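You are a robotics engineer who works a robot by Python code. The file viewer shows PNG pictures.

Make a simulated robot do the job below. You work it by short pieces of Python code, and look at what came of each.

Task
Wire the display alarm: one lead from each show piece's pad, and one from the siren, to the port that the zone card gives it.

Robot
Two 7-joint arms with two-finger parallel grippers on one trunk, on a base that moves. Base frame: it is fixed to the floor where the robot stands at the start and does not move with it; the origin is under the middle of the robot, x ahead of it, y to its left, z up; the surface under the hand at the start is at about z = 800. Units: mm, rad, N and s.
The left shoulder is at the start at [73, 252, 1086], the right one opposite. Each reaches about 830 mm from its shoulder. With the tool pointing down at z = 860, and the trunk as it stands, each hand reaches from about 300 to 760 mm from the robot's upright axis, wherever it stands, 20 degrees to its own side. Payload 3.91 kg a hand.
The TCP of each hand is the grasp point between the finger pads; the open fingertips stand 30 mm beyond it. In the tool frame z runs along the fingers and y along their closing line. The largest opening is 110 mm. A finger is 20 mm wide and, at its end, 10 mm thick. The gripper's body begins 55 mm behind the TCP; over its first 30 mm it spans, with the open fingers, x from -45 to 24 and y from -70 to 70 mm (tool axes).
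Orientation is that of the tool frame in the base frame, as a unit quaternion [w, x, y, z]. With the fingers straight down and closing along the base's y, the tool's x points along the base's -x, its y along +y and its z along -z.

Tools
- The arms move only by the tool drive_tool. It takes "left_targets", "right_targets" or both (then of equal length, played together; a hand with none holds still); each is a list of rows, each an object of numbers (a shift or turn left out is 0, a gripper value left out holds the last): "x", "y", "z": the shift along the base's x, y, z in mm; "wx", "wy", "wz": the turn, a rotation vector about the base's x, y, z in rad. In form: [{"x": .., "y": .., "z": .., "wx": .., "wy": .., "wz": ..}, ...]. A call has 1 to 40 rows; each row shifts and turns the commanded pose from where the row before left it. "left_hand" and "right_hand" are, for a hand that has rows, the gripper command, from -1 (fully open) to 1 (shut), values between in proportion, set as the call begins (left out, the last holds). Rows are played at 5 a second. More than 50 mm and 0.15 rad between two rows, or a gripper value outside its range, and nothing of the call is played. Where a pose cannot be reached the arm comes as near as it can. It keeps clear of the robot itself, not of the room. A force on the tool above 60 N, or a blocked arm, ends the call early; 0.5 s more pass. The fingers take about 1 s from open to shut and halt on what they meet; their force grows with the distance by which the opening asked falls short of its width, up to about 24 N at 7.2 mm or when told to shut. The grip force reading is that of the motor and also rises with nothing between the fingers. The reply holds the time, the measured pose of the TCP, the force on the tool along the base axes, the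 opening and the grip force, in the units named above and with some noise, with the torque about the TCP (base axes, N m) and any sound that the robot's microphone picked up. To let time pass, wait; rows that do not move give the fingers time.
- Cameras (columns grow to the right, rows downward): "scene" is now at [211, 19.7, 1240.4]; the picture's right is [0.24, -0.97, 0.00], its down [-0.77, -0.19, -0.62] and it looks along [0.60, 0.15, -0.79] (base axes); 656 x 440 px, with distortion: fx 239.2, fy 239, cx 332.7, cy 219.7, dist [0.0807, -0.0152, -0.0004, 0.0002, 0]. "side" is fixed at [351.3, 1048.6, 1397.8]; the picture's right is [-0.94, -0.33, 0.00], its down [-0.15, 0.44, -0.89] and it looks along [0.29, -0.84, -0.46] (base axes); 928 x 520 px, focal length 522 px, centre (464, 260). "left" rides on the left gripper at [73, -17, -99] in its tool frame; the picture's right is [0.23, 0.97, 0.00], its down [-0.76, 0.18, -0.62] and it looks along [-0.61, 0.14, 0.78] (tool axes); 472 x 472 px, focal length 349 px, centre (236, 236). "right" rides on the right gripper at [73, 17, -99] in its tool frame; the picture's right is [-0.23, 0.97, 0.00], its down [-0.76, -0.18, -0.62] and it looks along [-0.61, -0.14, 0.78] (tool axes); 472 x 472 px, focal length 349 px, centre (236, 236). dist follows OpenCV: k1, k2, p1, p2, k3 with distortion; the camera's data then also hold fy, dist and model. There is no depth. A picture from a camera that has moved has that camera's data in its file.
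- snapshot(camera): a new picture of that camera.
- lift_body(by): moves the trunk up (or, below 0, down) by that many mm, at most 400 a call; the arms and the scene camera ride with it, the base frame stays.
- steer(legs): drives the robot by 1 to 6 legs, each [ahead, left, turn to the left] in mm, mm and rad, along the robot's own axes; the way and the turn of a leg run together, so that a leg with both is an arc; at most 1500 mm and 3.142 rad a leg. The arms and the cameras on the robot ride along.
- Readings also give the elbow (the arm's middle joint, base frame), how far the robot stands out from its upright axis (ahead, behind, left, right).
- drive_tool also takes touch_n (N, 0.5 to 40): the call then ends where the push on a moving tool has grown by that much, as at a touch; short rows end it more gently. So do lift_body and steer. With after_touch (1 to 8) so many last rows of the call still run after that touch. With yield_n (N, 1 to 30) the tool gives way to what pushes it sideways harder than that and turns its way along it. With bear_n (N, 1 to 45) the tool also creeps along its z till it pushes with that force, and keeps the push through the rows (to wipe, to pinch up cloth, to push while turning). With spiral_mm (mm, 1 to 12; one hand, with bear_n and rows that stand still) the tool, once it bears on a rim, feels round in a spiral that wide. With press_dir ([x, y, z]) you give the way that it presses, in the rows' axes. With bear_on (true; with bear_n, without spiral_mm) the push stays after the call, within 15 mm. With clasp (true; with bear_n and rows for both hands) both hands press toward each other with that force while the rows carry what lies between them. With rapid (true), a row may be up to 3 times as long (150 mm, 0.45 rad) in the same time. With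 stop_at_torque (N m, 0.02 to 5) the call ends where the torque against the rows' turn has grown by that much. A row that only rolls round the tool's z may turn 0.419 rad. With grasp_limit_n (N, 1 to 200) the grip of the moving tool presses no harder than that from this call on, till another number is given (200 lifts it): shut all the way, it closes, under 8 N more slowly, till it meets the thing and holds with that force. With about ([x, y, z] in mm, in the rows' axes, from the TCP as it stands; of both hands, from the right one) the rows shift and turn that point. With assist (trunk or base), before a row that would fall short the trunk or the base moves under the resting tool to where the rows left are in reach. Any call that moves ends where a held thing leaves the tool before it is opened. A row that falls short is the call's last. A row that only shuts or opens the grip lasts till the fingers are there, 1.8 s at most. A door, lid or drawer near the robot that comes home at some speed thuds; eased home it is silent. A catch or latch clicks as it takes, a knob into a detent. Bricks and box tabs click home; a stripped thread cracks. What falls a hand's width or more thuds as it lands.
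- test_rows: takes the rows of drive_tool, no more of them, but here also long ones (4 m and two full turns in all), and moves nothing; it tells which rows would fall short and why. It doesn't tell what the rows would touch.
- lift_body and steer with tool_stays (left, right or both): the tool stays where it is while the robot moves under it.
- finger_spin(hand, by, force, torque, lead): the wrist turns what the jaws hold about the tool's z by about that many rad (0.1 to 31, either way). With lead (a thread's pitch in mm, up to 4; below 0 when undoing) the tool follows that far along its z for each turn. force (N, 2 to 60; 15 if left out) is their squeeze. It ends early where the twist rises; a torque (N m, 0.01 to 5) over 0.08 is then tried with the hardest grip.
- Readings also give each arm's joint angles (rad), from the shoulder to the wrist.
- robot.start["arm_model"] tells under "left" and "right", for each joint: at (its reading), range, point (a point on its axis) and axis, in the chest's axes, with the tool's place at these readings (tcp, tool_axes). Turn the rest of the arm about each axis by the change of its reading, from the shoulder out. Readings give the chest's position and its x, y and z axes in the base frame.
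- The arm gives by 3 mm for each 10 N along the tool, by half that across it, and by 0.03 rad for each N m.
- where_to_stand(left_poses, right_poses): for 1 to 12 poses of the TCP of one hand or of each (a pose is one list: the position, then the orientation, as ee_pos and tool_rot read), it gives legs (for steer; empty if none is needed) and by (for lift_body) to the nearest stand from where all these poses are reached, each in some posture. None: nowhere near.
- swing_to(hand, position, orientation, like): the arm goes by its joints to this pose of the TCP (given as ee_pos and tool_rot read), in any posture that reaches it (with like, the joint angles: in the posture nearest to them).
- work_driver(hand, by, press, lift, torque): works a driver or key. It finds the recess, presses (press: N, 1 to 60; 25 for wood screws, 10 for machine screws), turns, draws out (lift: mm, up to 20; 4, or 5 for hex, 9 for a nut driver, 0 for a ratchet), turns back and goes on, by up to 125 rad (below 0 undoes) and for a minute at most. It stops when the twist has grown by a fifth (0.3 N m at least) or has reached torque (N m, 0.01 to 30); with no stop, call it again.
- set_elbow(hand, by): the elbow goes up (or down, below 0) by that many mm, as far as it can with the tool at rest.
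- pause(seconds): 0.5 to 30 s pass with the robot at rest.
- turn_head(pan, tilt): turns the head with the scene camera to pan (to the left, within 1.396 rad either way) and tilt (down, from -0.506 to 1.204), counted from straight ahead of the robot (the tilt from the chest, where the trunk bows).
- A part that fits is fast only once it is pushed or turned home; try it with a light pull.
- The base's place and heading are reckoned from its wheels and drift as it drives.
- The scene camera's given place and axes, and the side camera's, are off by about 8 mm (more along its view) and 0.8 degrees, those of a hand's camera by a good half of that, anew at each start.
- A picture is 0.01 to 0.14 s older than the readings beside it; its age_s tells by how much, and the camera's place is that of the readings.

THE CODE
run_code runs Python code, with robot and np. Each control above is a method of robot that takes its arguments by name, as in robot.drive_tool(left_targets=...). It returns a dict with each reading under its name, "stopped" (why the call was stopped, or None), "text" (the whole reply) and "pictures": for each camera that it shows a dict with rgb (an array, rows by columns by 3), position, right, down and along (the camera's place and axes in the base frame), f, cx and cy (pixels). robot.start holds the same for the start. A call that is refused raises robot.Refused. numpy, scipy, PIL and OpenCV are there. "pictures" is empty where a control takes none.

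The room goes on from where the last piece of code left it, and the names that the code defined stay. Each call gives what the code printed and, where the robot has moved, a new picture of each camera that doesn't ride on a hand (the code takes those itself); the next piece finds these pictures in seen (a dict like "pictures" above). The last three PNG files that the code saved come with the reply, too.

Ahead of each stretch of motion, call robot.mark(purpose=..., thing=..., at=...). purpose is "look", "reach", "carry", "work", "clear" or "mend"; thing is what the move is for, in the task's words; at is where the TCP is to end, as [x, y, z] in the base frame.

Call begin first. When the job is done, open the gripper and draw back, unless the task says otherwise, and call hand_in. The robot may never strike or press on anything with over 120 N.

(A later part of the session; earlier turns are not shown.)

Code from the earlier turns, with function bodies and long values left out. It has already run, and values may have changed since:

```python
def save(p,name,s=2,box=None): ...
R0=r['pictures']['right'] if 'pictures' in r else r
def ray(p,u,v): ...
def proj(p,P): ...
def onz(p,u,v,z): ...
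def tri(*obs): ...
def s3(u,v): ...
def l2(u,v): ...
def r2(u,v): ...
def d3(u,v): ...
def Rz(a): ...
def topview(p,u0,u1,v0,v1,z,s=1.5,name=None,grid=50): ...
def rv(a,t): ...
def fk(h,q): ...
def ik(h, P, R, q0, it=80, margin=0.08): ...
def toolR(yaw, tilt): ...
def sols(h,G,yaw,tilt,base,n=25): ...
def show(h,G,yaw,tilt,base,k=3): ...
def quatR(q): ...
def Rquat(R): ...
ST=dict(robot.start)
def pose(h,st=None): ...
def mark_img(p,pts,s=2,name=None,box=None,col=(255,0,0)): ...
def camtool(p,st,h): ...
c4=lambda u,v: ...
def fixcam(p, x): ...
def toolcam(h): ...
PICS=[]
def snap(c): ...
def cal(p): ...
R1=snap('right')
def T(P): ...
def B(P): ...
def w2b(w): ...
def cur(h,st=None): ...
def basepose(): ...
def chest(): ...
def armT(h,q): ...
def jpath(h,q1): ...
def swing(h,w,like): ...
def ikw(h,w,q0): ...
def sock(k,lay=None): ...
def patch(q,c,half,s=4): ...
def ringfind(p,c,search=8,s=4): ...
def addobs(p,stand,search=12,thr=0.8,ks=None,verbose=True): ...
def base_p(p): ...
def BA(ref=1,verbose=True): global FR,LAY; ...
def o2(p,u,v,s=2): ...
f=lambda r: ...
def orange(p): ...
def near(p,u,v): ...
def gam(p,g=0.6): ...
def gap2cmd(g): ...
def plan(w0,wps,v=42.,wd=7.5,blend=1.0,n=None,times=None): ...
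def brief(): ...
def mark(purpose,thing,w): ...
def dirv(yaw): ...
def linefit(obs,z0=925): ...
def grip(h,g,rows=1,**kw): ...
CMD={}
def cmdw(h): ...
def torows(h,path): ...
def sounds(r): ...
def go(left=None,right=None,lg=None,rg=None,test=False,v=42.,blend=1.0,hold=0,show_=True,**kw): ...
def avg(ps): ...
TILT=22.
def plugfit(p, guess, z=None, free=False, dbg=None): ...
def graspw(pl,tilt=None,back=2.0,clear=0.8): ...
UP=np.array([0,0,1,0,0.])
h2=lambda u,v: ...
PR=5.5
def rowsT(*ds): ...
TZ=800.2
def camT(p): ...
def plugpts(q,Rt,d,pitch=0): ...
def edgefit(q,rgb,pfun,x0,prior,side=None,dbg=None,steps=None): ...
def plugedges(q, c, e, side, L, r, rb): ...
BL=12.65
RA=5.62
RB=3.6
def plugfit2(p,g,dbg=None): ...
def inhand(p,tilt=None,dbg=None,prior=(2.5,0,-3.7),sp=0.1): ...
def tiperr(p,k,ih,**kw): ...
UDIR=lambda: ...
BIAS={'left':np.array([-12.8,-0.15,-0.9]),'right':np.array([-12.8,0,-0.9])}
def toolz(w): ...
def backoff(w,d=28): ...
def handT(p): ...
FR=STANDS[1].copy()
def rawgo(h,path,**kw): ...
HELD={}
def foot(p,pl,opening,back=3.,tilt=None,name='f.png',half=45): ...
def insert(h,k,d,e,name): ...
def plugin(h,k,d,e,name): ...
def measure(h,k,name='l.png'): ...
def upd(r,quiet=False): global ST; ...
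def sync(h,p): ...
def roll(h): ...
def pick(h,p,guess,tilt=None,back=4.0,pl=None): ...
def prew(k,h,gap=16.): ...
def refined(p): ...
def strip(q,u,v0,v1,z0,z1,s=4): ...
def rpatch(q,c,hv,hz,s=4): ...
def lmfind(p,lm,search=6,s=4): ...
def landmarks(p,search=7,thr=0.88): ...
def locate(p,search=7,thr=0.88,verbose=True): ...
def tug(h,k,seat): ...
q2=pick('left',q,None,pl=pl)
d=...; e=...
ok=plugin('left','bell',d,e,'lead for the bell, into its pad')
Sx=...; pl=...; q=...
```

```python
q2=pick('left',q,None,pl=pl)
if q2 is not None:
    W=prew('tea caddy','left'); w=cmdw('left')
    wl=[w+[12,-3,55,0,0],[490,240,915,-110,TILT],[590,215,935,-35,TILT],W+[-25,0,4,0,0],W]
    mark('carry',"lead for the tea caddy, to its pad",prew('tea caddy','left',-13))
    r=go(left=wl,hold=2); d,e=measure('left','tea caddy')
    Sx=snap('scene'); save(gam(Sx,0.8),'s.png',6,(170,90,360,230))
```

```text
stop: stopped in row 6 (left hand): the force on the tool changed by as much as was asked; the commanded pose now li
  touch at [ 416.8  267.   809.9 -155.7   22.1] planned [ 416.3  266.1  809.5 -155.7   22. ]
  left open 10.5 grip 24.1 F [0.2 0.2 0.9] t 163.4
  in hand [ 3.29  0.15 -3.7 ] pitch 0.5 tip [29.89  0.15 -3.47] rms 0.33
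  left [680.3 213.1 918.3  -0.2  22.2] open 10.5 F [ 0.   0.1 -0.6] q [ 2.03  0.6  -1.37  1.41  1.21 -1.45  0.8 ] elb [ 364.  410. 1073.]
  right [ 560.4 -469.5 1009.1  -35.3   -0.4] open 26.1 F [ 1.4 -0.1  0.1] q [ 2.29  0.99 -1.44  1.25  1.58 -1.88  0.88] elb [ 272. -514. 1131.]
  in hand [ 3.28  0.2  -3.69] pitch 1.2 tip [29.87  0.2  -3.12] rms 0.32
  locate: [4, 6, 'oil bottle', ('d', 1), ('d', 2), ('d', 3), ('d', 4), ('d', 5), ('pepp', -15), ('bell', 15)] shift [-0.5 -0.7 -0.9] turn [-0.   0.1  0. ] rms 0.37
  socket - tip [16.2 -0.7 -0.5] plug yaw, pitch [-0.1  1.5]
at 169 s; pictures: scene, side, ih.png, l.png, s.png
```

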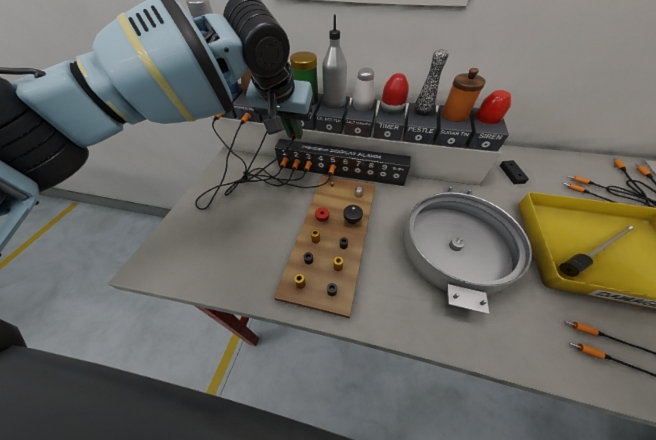

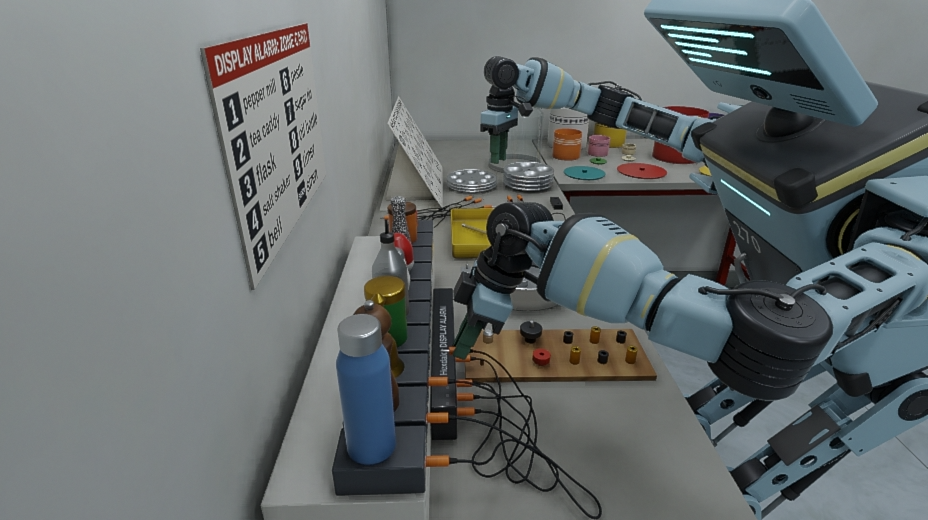

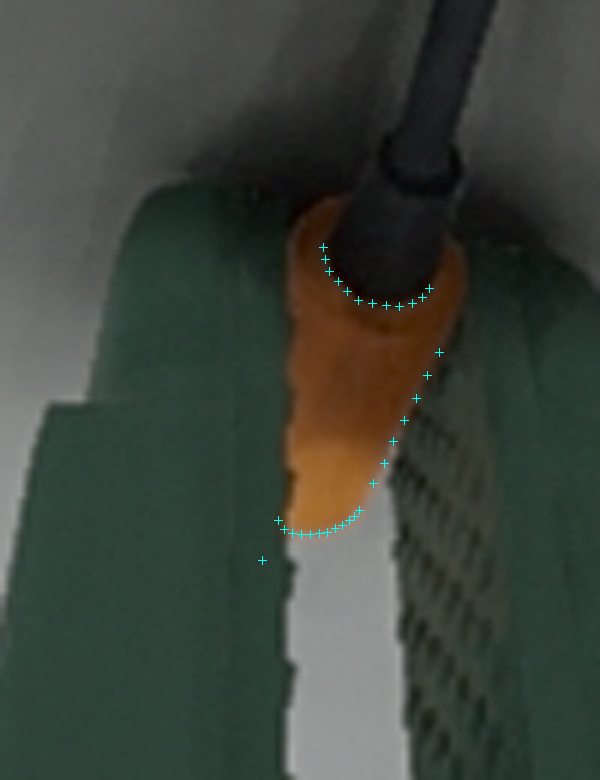

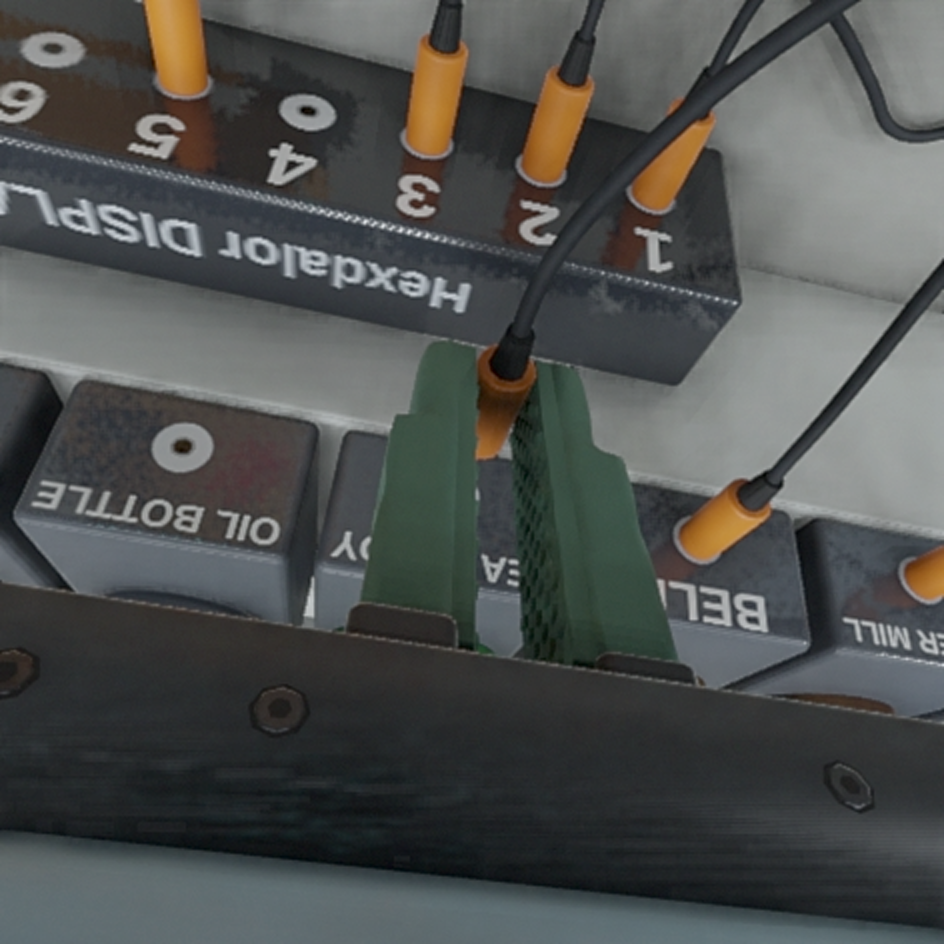

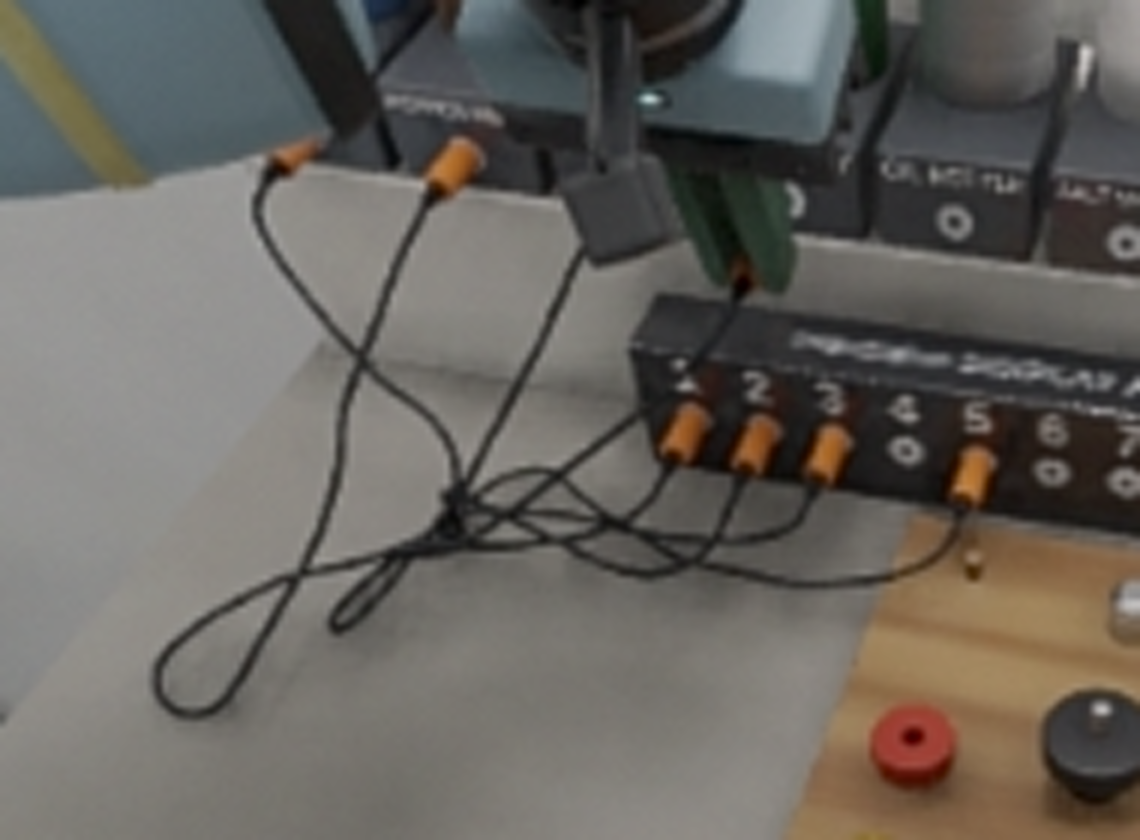

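```python
ok=plugin('left','tea caddy',d,e,'lead for the tea caddy, into its pad')
Rq=snap('right'); topview(gam(cal(R1),0.7),520,930,-800,-380,804,3,'t1.png'); topview(gam(cal(dict(R0,cam='right')),0.7),300,830,-800,-280,804,2.5,'t2.png')
```

```text
stop: stopped in row 14 (left hand): the force on the tool changed by as much as was asked; the commanded pose now l
  > heard: snap
  short of seat by 0.2 F [-3.3  1.3  1.8] t 172.8
  in hand [ 3.04  0.16 -3.68] pitch 1.5 tip [29.63  0.16 -3.  ] rms 0.21
  socket - tip [-13.23  -0.09  -0.87] plug yaw, pitch [-0.2  1. ]
  tug F [-0.5  0.7 -0.1]
  in hand [ 3.06  0.19 -3.68] pitch 1.0 tip [29.66  0.19 -3.2 ] rms 0.27
  socket - tip [-13.24  -0.11  -0.83] plug yaw, pitch [-0.1  1. ]
SEATED tea caddy
at 173 s; pictures: scene, side, seat.png, t1.png, t2.png
```

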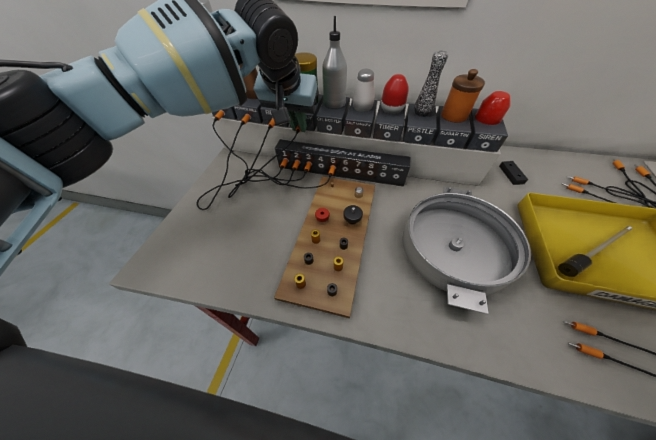

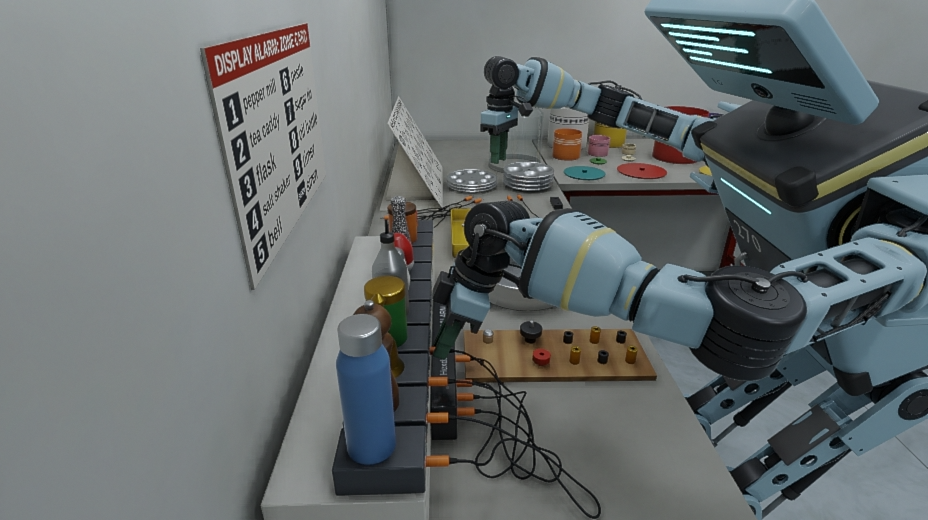

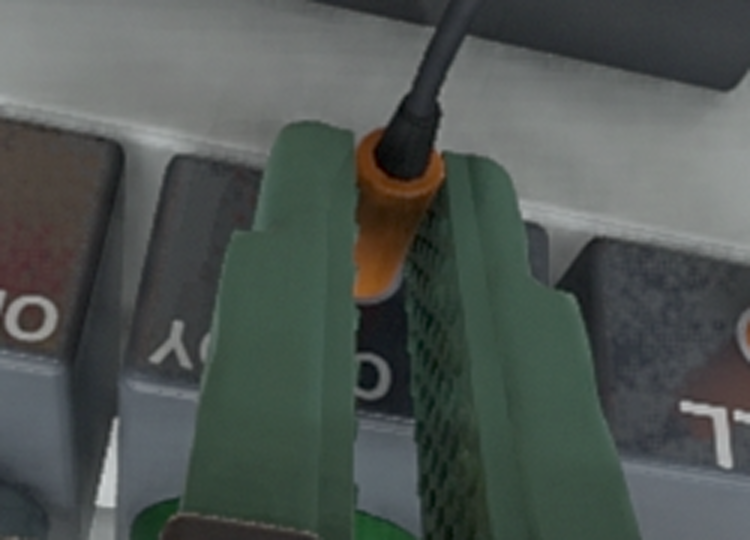

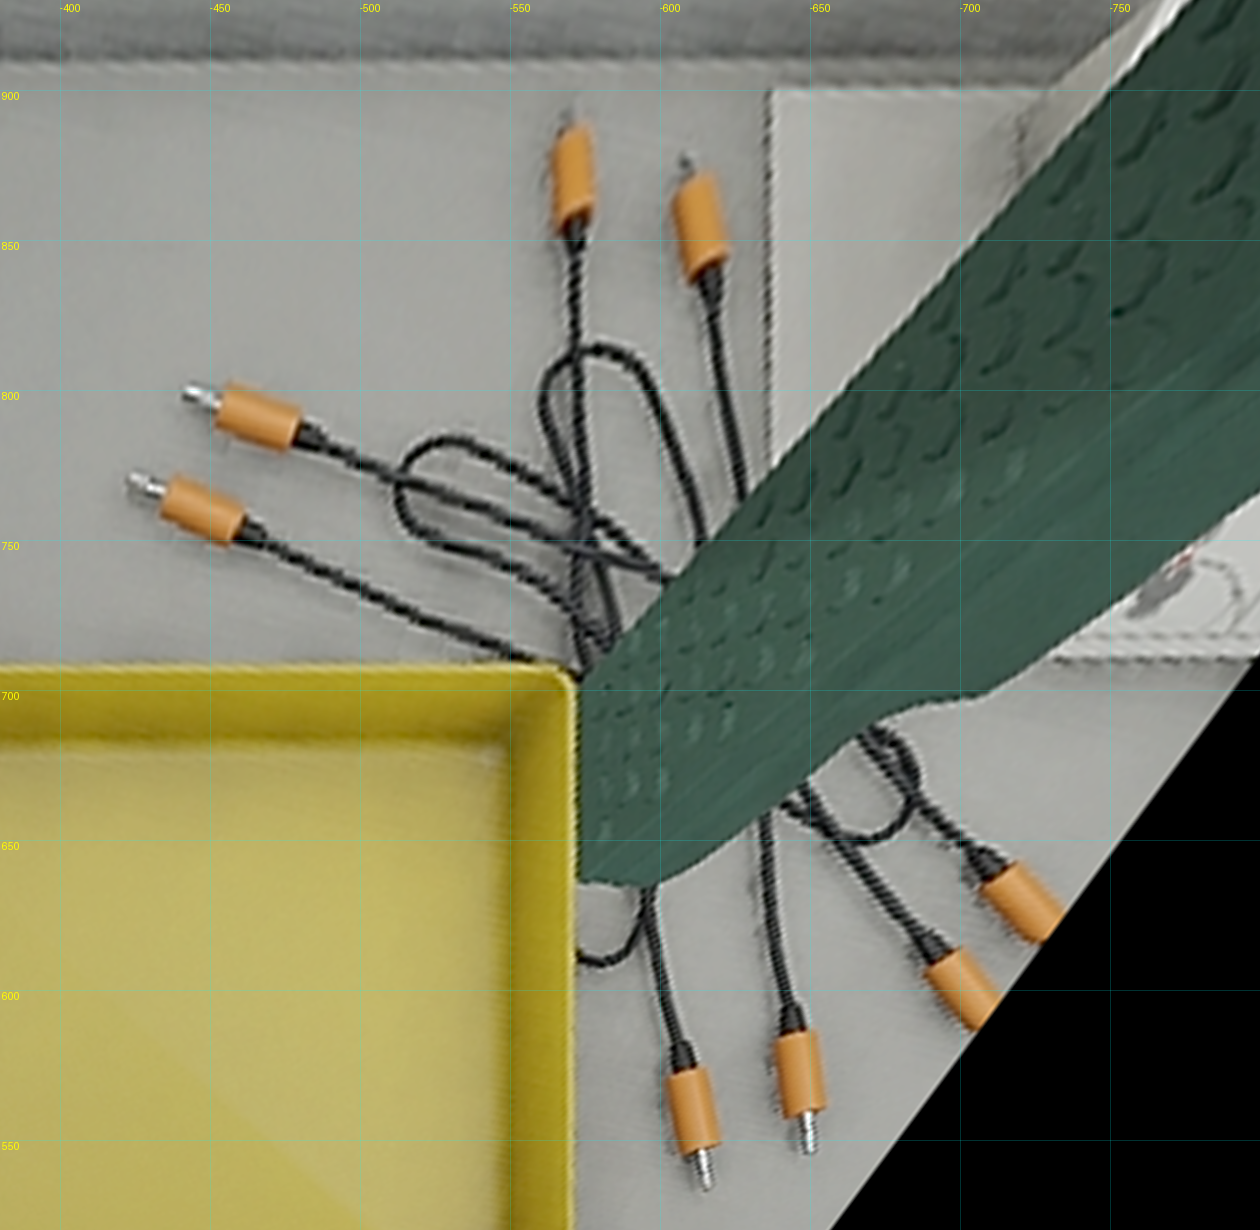

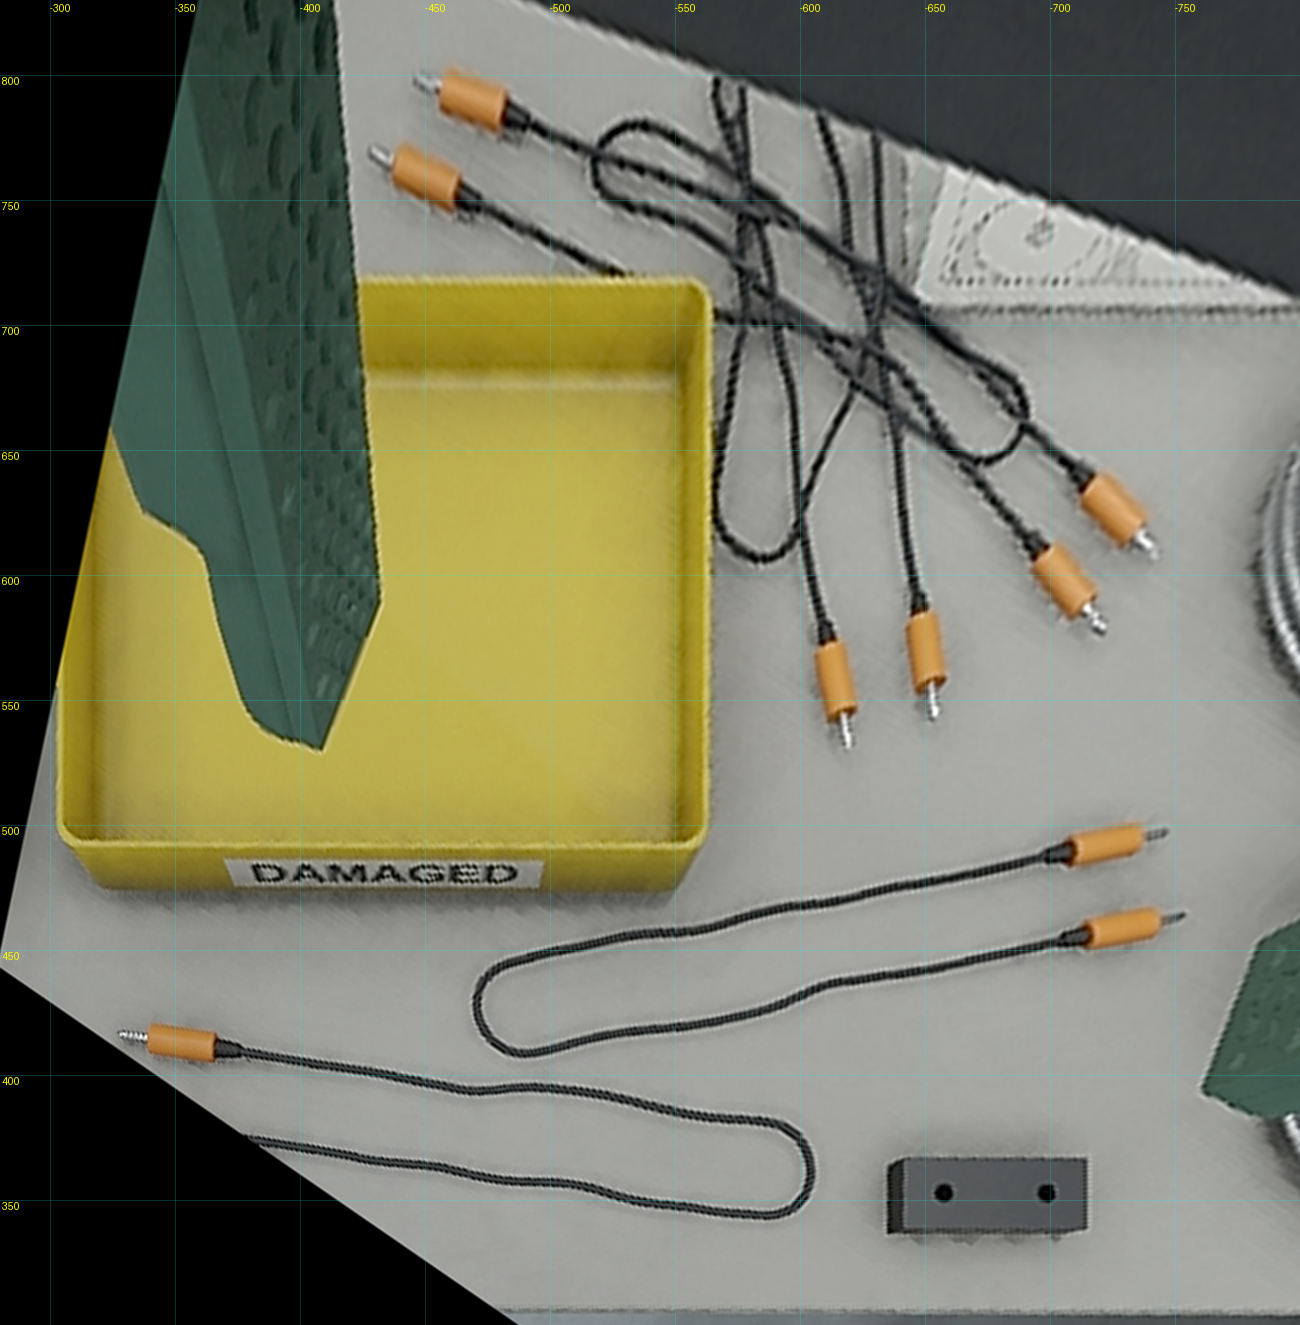

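```python
w=cmdw('left'); Sx=snap('scene'); g=plugfit(Sx,(413,-352,82)); gb=plugfit(Sx,(380,-349,84)); G=graspw(g,clear=0,back=4)
LREST=np.array([470,330,1020,-20,TILT])
wl=[backoff(w,40),[600,240,990,-5,TILT],LREST]; CMD.pop('right',None)
wr=[[470,-410,960,30,12],G+[0,-5,60,-3,0],G+32*UP]
go(left=wl,right=wr,test=True)
mark('clear','lead for the tea caddy',LREST); grip('left',22)
mark('reach','lead for the siren',G)
r=go(left=wl,right=wr,rg=20,hold=1)
q=snap('right'); save(gam(q,0.7),'l.png',2); pl=plugfit2(q,g); foot(q,pl,20,4)
```

```text
plug [ 413.68 -351.82   83.22    5.51   26.43] rms 0.28
  plug [ 380.12 -347.14   82.72    5.48   26.23] rms 0.25
19 rows: every row is in reach
  left open 22.5 grip 0.1 F [ 0.3  1.1 -0.3] t 174.0
  left [ 472.   329.9 1020.   -20.2   22. ] open 22.5 F [-0.1 -0.4 -0.1] q [ 2.09  1.29 -1.14  2.14  1.61 -1.59  0.51] elb [ 196.  561. 1106.]
  right [ 414.3 -355.1  840.9   83.3   22. ] open 20.3 F [ 0.5  0.9 -0.2] q [ 1.84  1.45 -1.46  2.05  1.78 -1.21 -0.93] elb [ 139. -580. 1079.]
  plug [ 414.   -350.16   81.78    5.89   24.72] rms 0.54
  edge fit [ 414.07 -350.22   82.41] 0.38
at 178 s; pictures: scene, side, l.png, f.png
```

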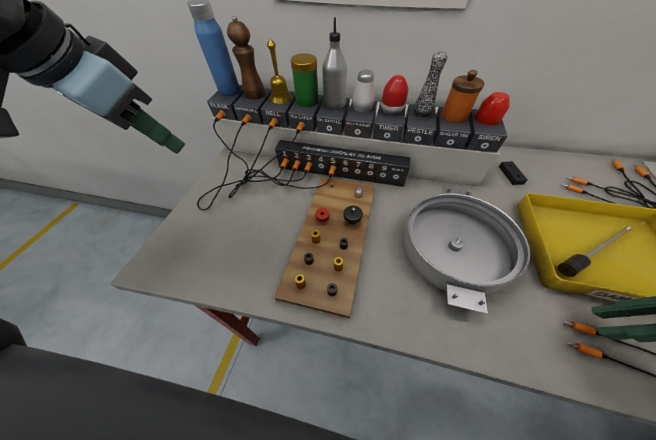

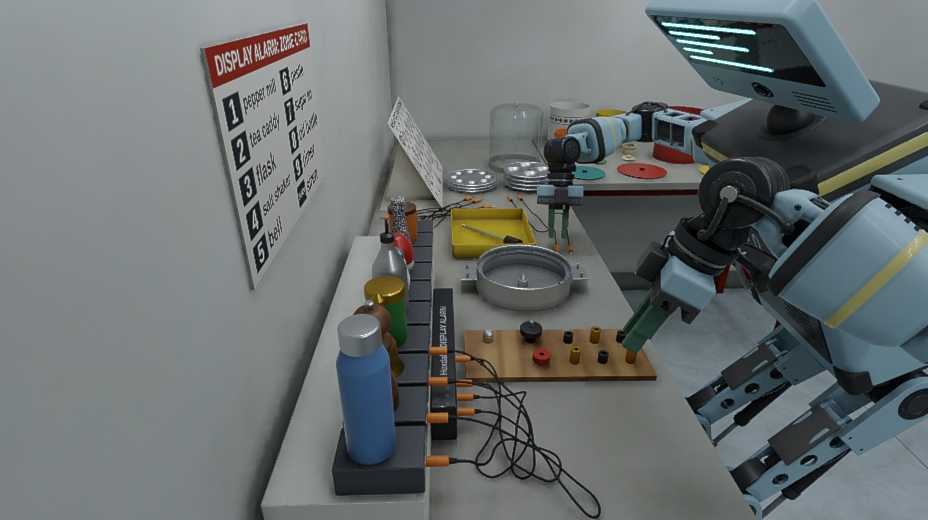

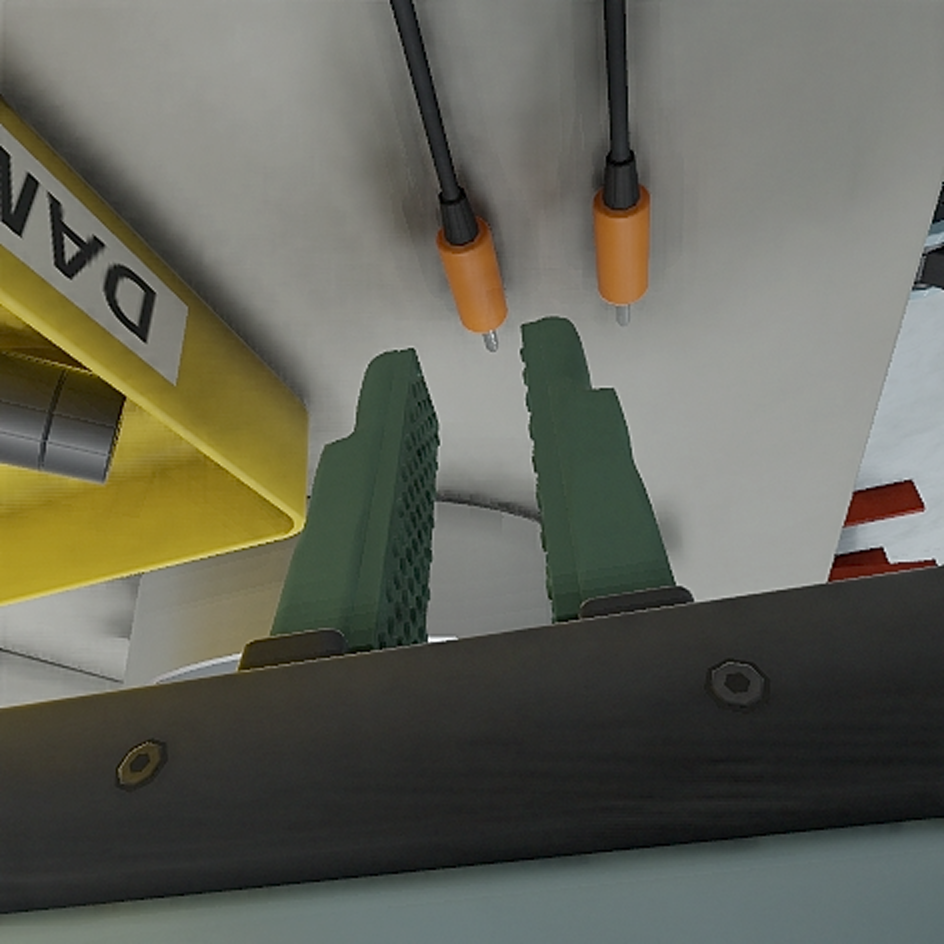

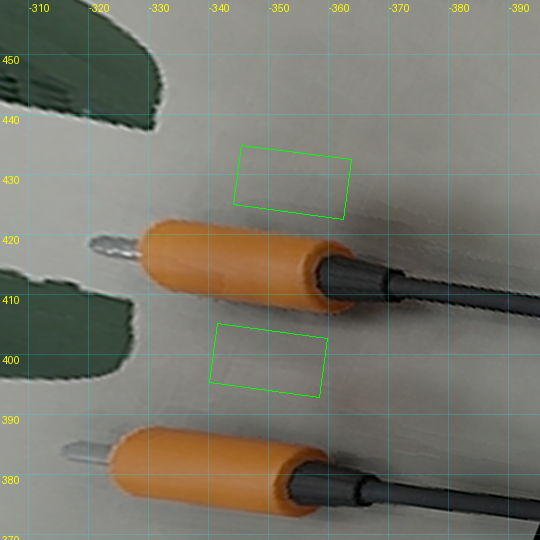

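```python
BIAS['right']=np.array([-13.3,0.1,-0.6])
q2=pick('right',q,None,pl=pl)
if q2 is not None:
    W=prew('siren','right'); w=cmdw('right')
    wl=[w+[0,-5,70,0,0],[470,-330,975,55,TILT],[600,-240,965,12,TILT],W+[-25,-3,6,0,0],W]
    go(right=wl,test=True)
    mark('carry',"lead for the siren, to its pad",prew('siren','right',-13))
    r=go(right=wl,hold=2,v=36); d,e=measure('right','siren'); inhand(PICS[-1],prior=HELD['right']['mid'],dbg='ih.png')
```

```text
stop: stopped in row 6 (right hand): the force on the tool changed by as much as was asked; the commanded pose now l
  touch at [ 412.1 -355.5  809.3   82.7   22. ] planned [ 412.  -355.6  809.5   82.4   22. ]
  right open 10.4 grip 23.9 F [ 0.2 -0.6  0.5] t 181.4
  in hand [ 4.59 -0.29 -3.69] pitch 0.8 tip [31.19 -0.29 -3.32] rms 0.18
16 rows: every row is in reach
  left [ 472.   329.8 1019.9  -20.2   22. ] open 22.5 F [ 0.1 -1.5  0.5] q [ 2.1   1.28 -1.11  2.13  1.62 -1.62  0.51] elb [ 199.  562. 1101.]
  right [ 678.4 -198.6  917.6    0.1   22.2] open 10.4 F [ 0.3 -0.1  0. ] q [ 2.09  0.55 -1.44  1.39  1.25 -1.42  0.83] elb [ 370. -405. 1080.]
  in hand [ 4.59 -0.27 -3.67] pitch 0.8 tip [31.18 -0.27 -3.29] rms 0.16
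  locate: ['sugar tin', ('suga', 15), ('suga', -15)] shift [ 0.1  0.2 -1.9] turn [-0. -0. -0.] rms 0.26
  socket - tip [17.79 -1.8   0.96] plug yaw, pitch [0.1 1.1]
  in hand [ 4.57 -0.26 -3.66] pitch 0.8 tip [31.17 -0.26 -3.28] rms 0.17
at 185 s; pictures: scene, side, l.png, ih.png
```

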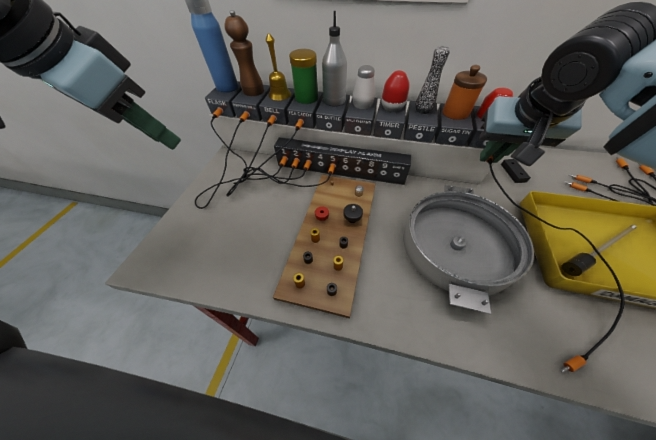

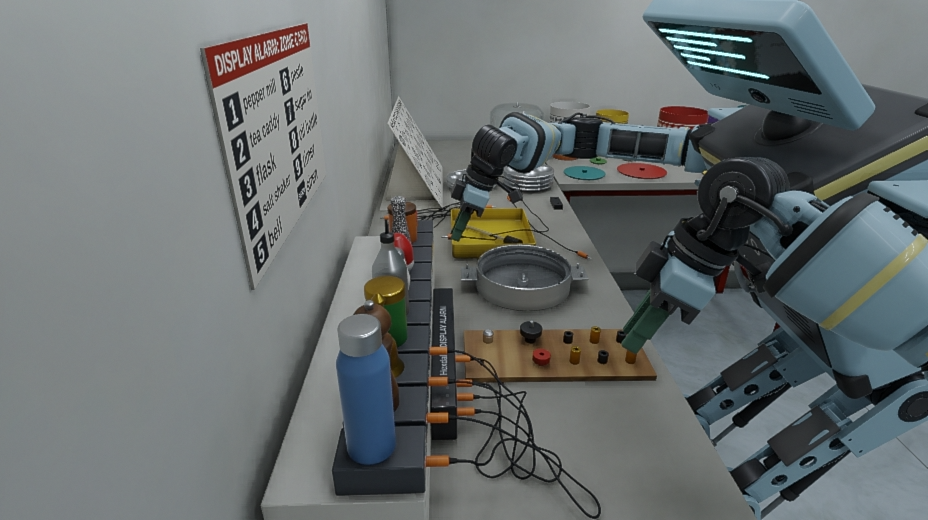

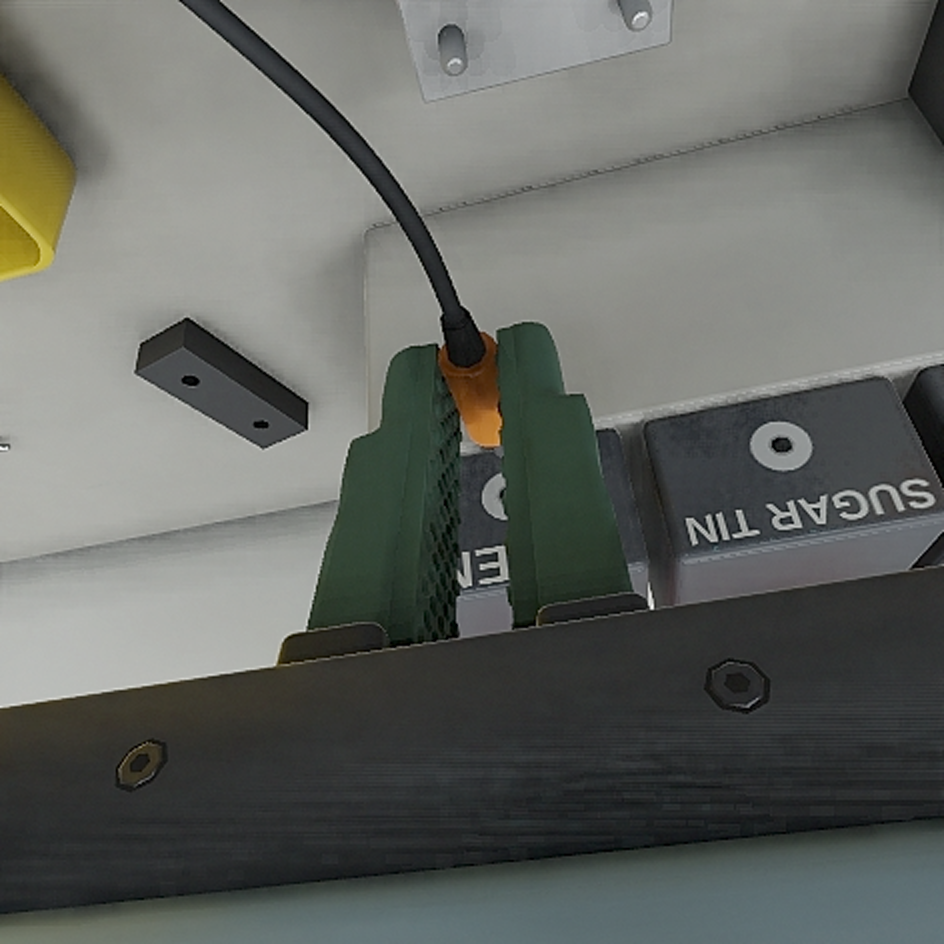

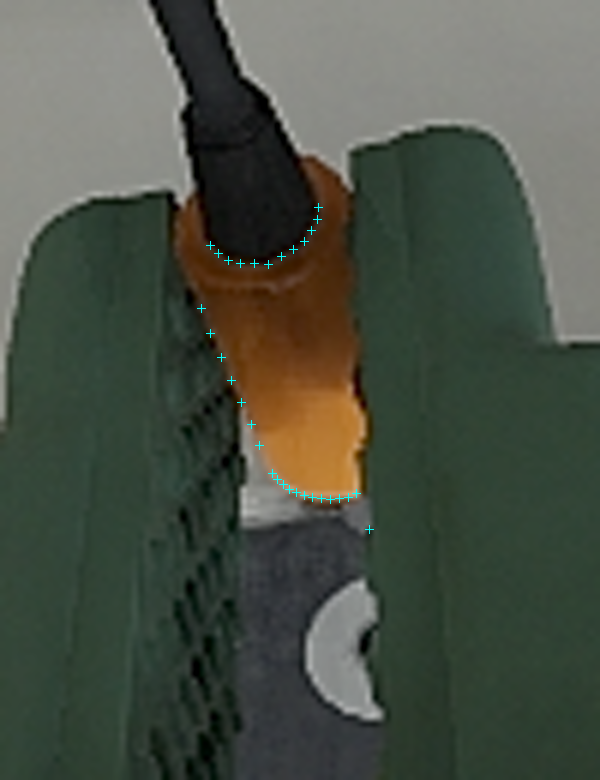

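```python
ok=plugin('right','siren',d,e,'lead for the siren, into its pad')
Sx=snap('scene'); topview(gam(cal(Sx),0.8),280,720,-520,-100,804,2,'t1.png')
```

```text
stop: stopped in row 14 (right hand): the force on the tool changed by as much as was asked; the commanded pose now 
  > heard: snap
  short of seat by -1.0 F [-3.7  0.5 -0.9] t 189.0
  in hand [ 4.55 -0.29 -3.66] pitch 0.6 tip [31.15 -0.29 -3.38] rms 0.19
  socket - tip [-13.98  -0.2   -0.77] plug yaw, pitch [ 0.4 -0.2]
  tug F [-0.8  1.2 -3.8]
  in hand [ 4.6  -0.25 -3.66] pitch 0.4 tip [31.2  -0.25 -3.45] rms 0.16
  socket - tip [-13.79  -0.12  -0.81] plug yaw, pitch [0.1 0.4]
SEATED siren
at 190 s; pictures: scene, side, seat.png, t1.png
```

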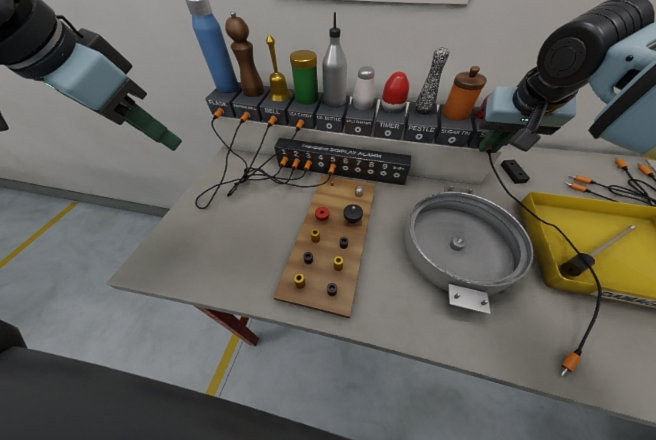

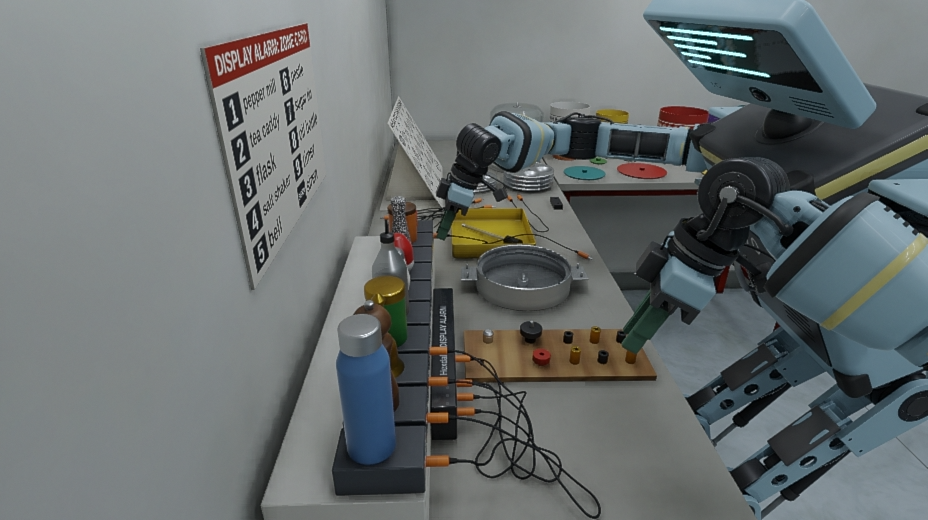

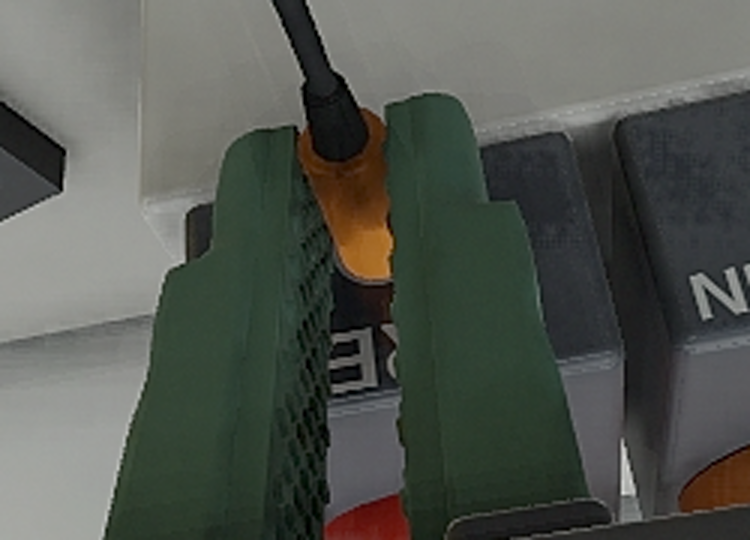

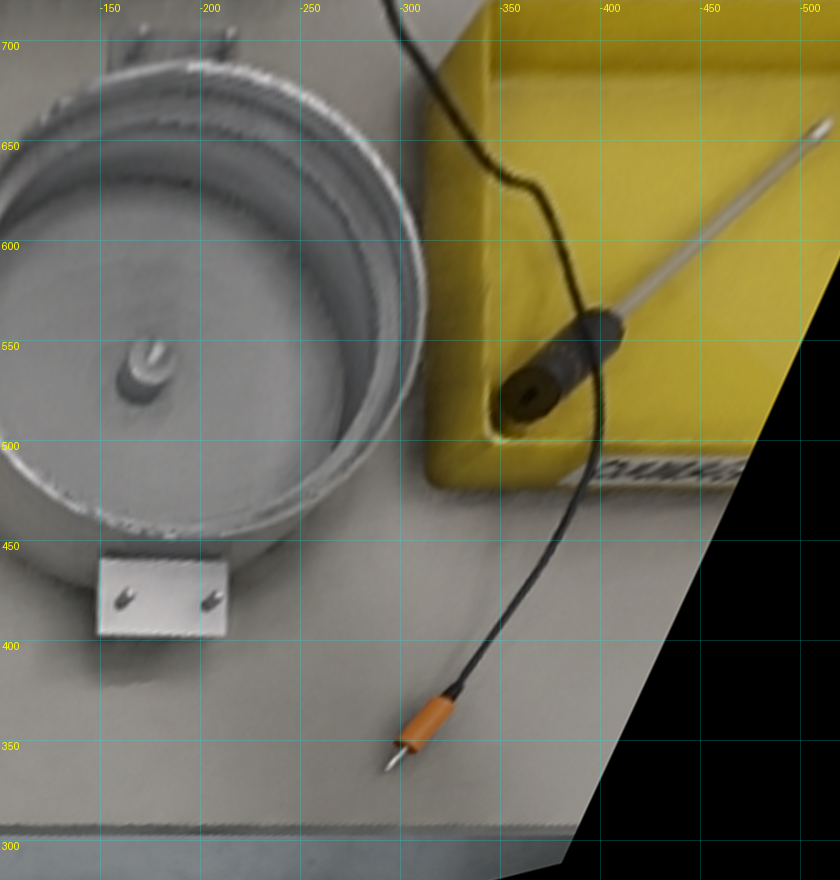

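```python
BIAS['right']=np.array([-13.6,-0.1,-0.8])
w=cmdw('right'); g=plugfit(Sx,(357,-311,137)); G=graspw(g,clear=0,back=4)
wl=[backoff(w,38),[590,-245,975,35,TILT],[410,-310,910,115,TILT],G+32*UP]
go(right=wl,test=True)
mark('clear','lead for the siren',backoff(w)); grip('right',24)
mark('reach','other plug of the lead for the siren',G)
r=go(right=wl,hold=1)
q=snap('right'); save(gam(q,0.7),'l.png',2); pl=plugfit2(q,g)
```

```text
plug [ 357.73 -311.08  139.71    5.6    27.84] rms 0.38
22 rows: every row is in reach
  right open 24.4 grip 0.0 F [-0.2  0.2  0.9] t 190.3
  left [ 472.1  329.9 1019.9  -20.2   22. ] open 22.5 F [ 0.3  0.2 -0.4] q [ 2.09  1.29 -1.12  2.13  1.61 -1.61  0.51] elb [ 195.  562. 1099.]
  right [ 362.4 -316.   842.6  139.9   22.3] open 24.4 F [ 0.2  0.2 -0.9] q [ 1.76  1.28 -1.32  2.08  1.83 -1.58 -1.66] elb [ 188. -562. 1049.]
  plug [ 352.15 -307.25  146.02    5.76   21.62] rms 0.59
  edge fit [ 349.73 -305.42  145.95] 0.69
at 195 s; pictures: scene, side, l.png
```

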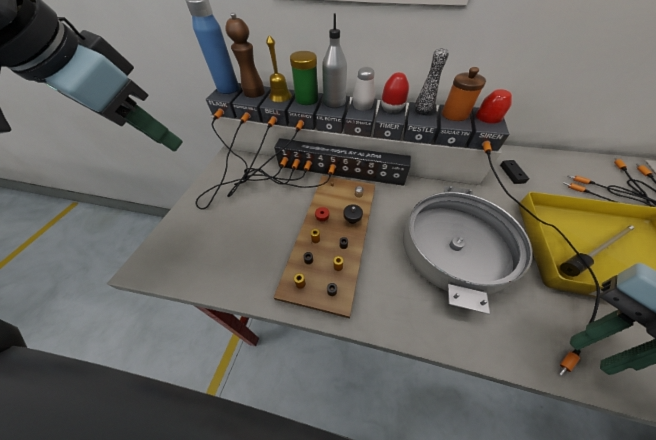

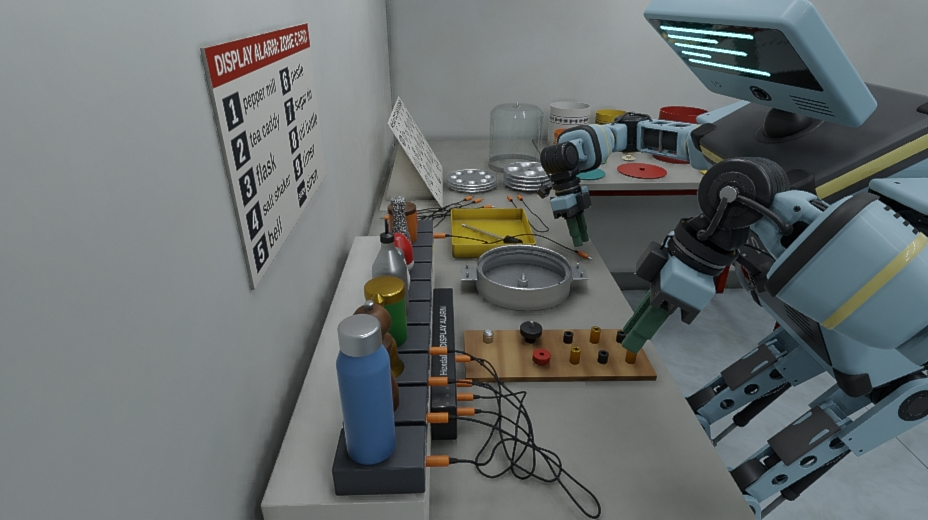

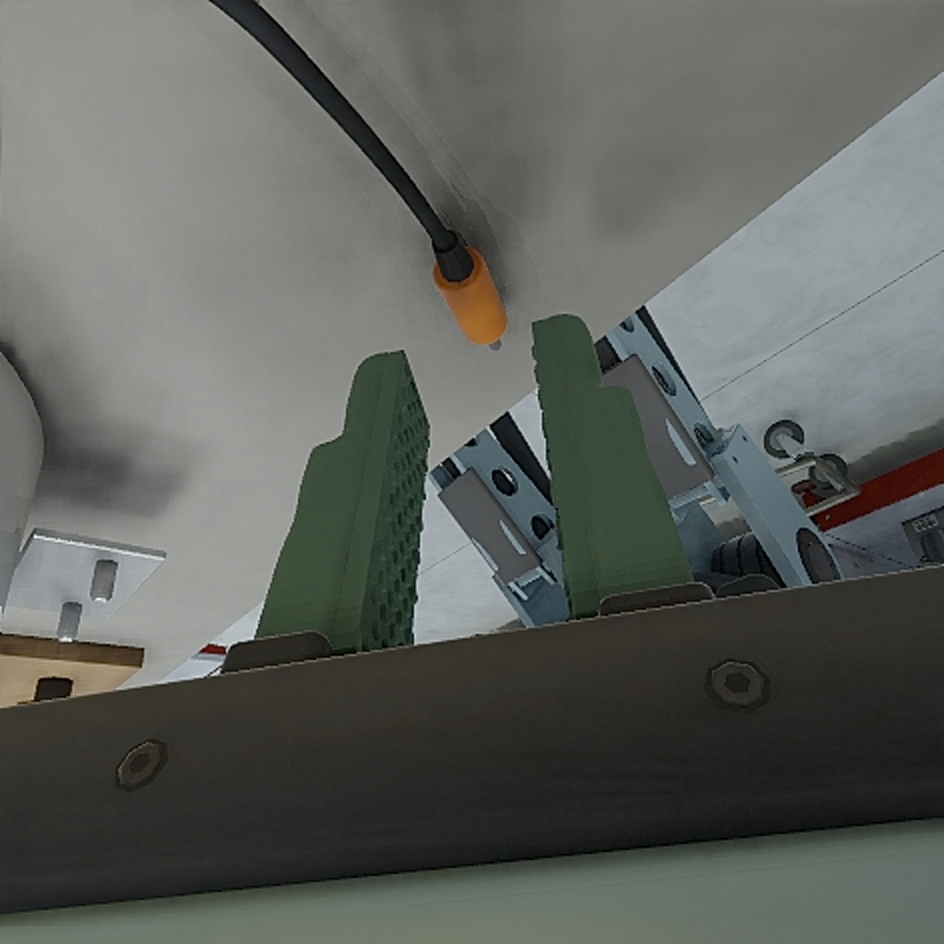

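```python
def plugfit2(p,g,dbg=None):
    g=plugfit(p,g); q=cal(p)
    def geo(x):
        a=np.radians(x[3]); e=dirv(x[2])[:3]*np.cos(a)+[0,0,np.sin(a)]
        return B([x[0],x[1],TZ+0.6+PR*np.cos(a)+BL*np.sqrt(np.sin(a)**2+1e-5)]),Rz(FR[2])@e
    pf=lambda x:plugedges(q,*geo(x),0,BL,RA,RB)
    x,E,rms=edgefit(q,p['rgb'],pf,np.r_[g,-2.],lambda x:[x[3]/10]); print('  edge fit',np.array2string(x,precision=2),round(rms,2)); return x
pl=plugfit2(q,g); plugfit2(Rq if False else [p for p in PICS if p['cam']=='right' and p['st']['t']<179][-1],(414,-350,82))
```

```text
plug [ 352.15 -307.25  146.02    5.76   21.62] rms 0.59
  edge fit [ 354.12 -309.34  143.59  -10.88] 0.21
  plug [ 414.   -350.16   81.78    5.89   24.72] rms 0.54
  edge fit [ 413.89 -350.94   82.4     0.96] 0.19
at 195 s; pictures: none, as the robot has not moved
```

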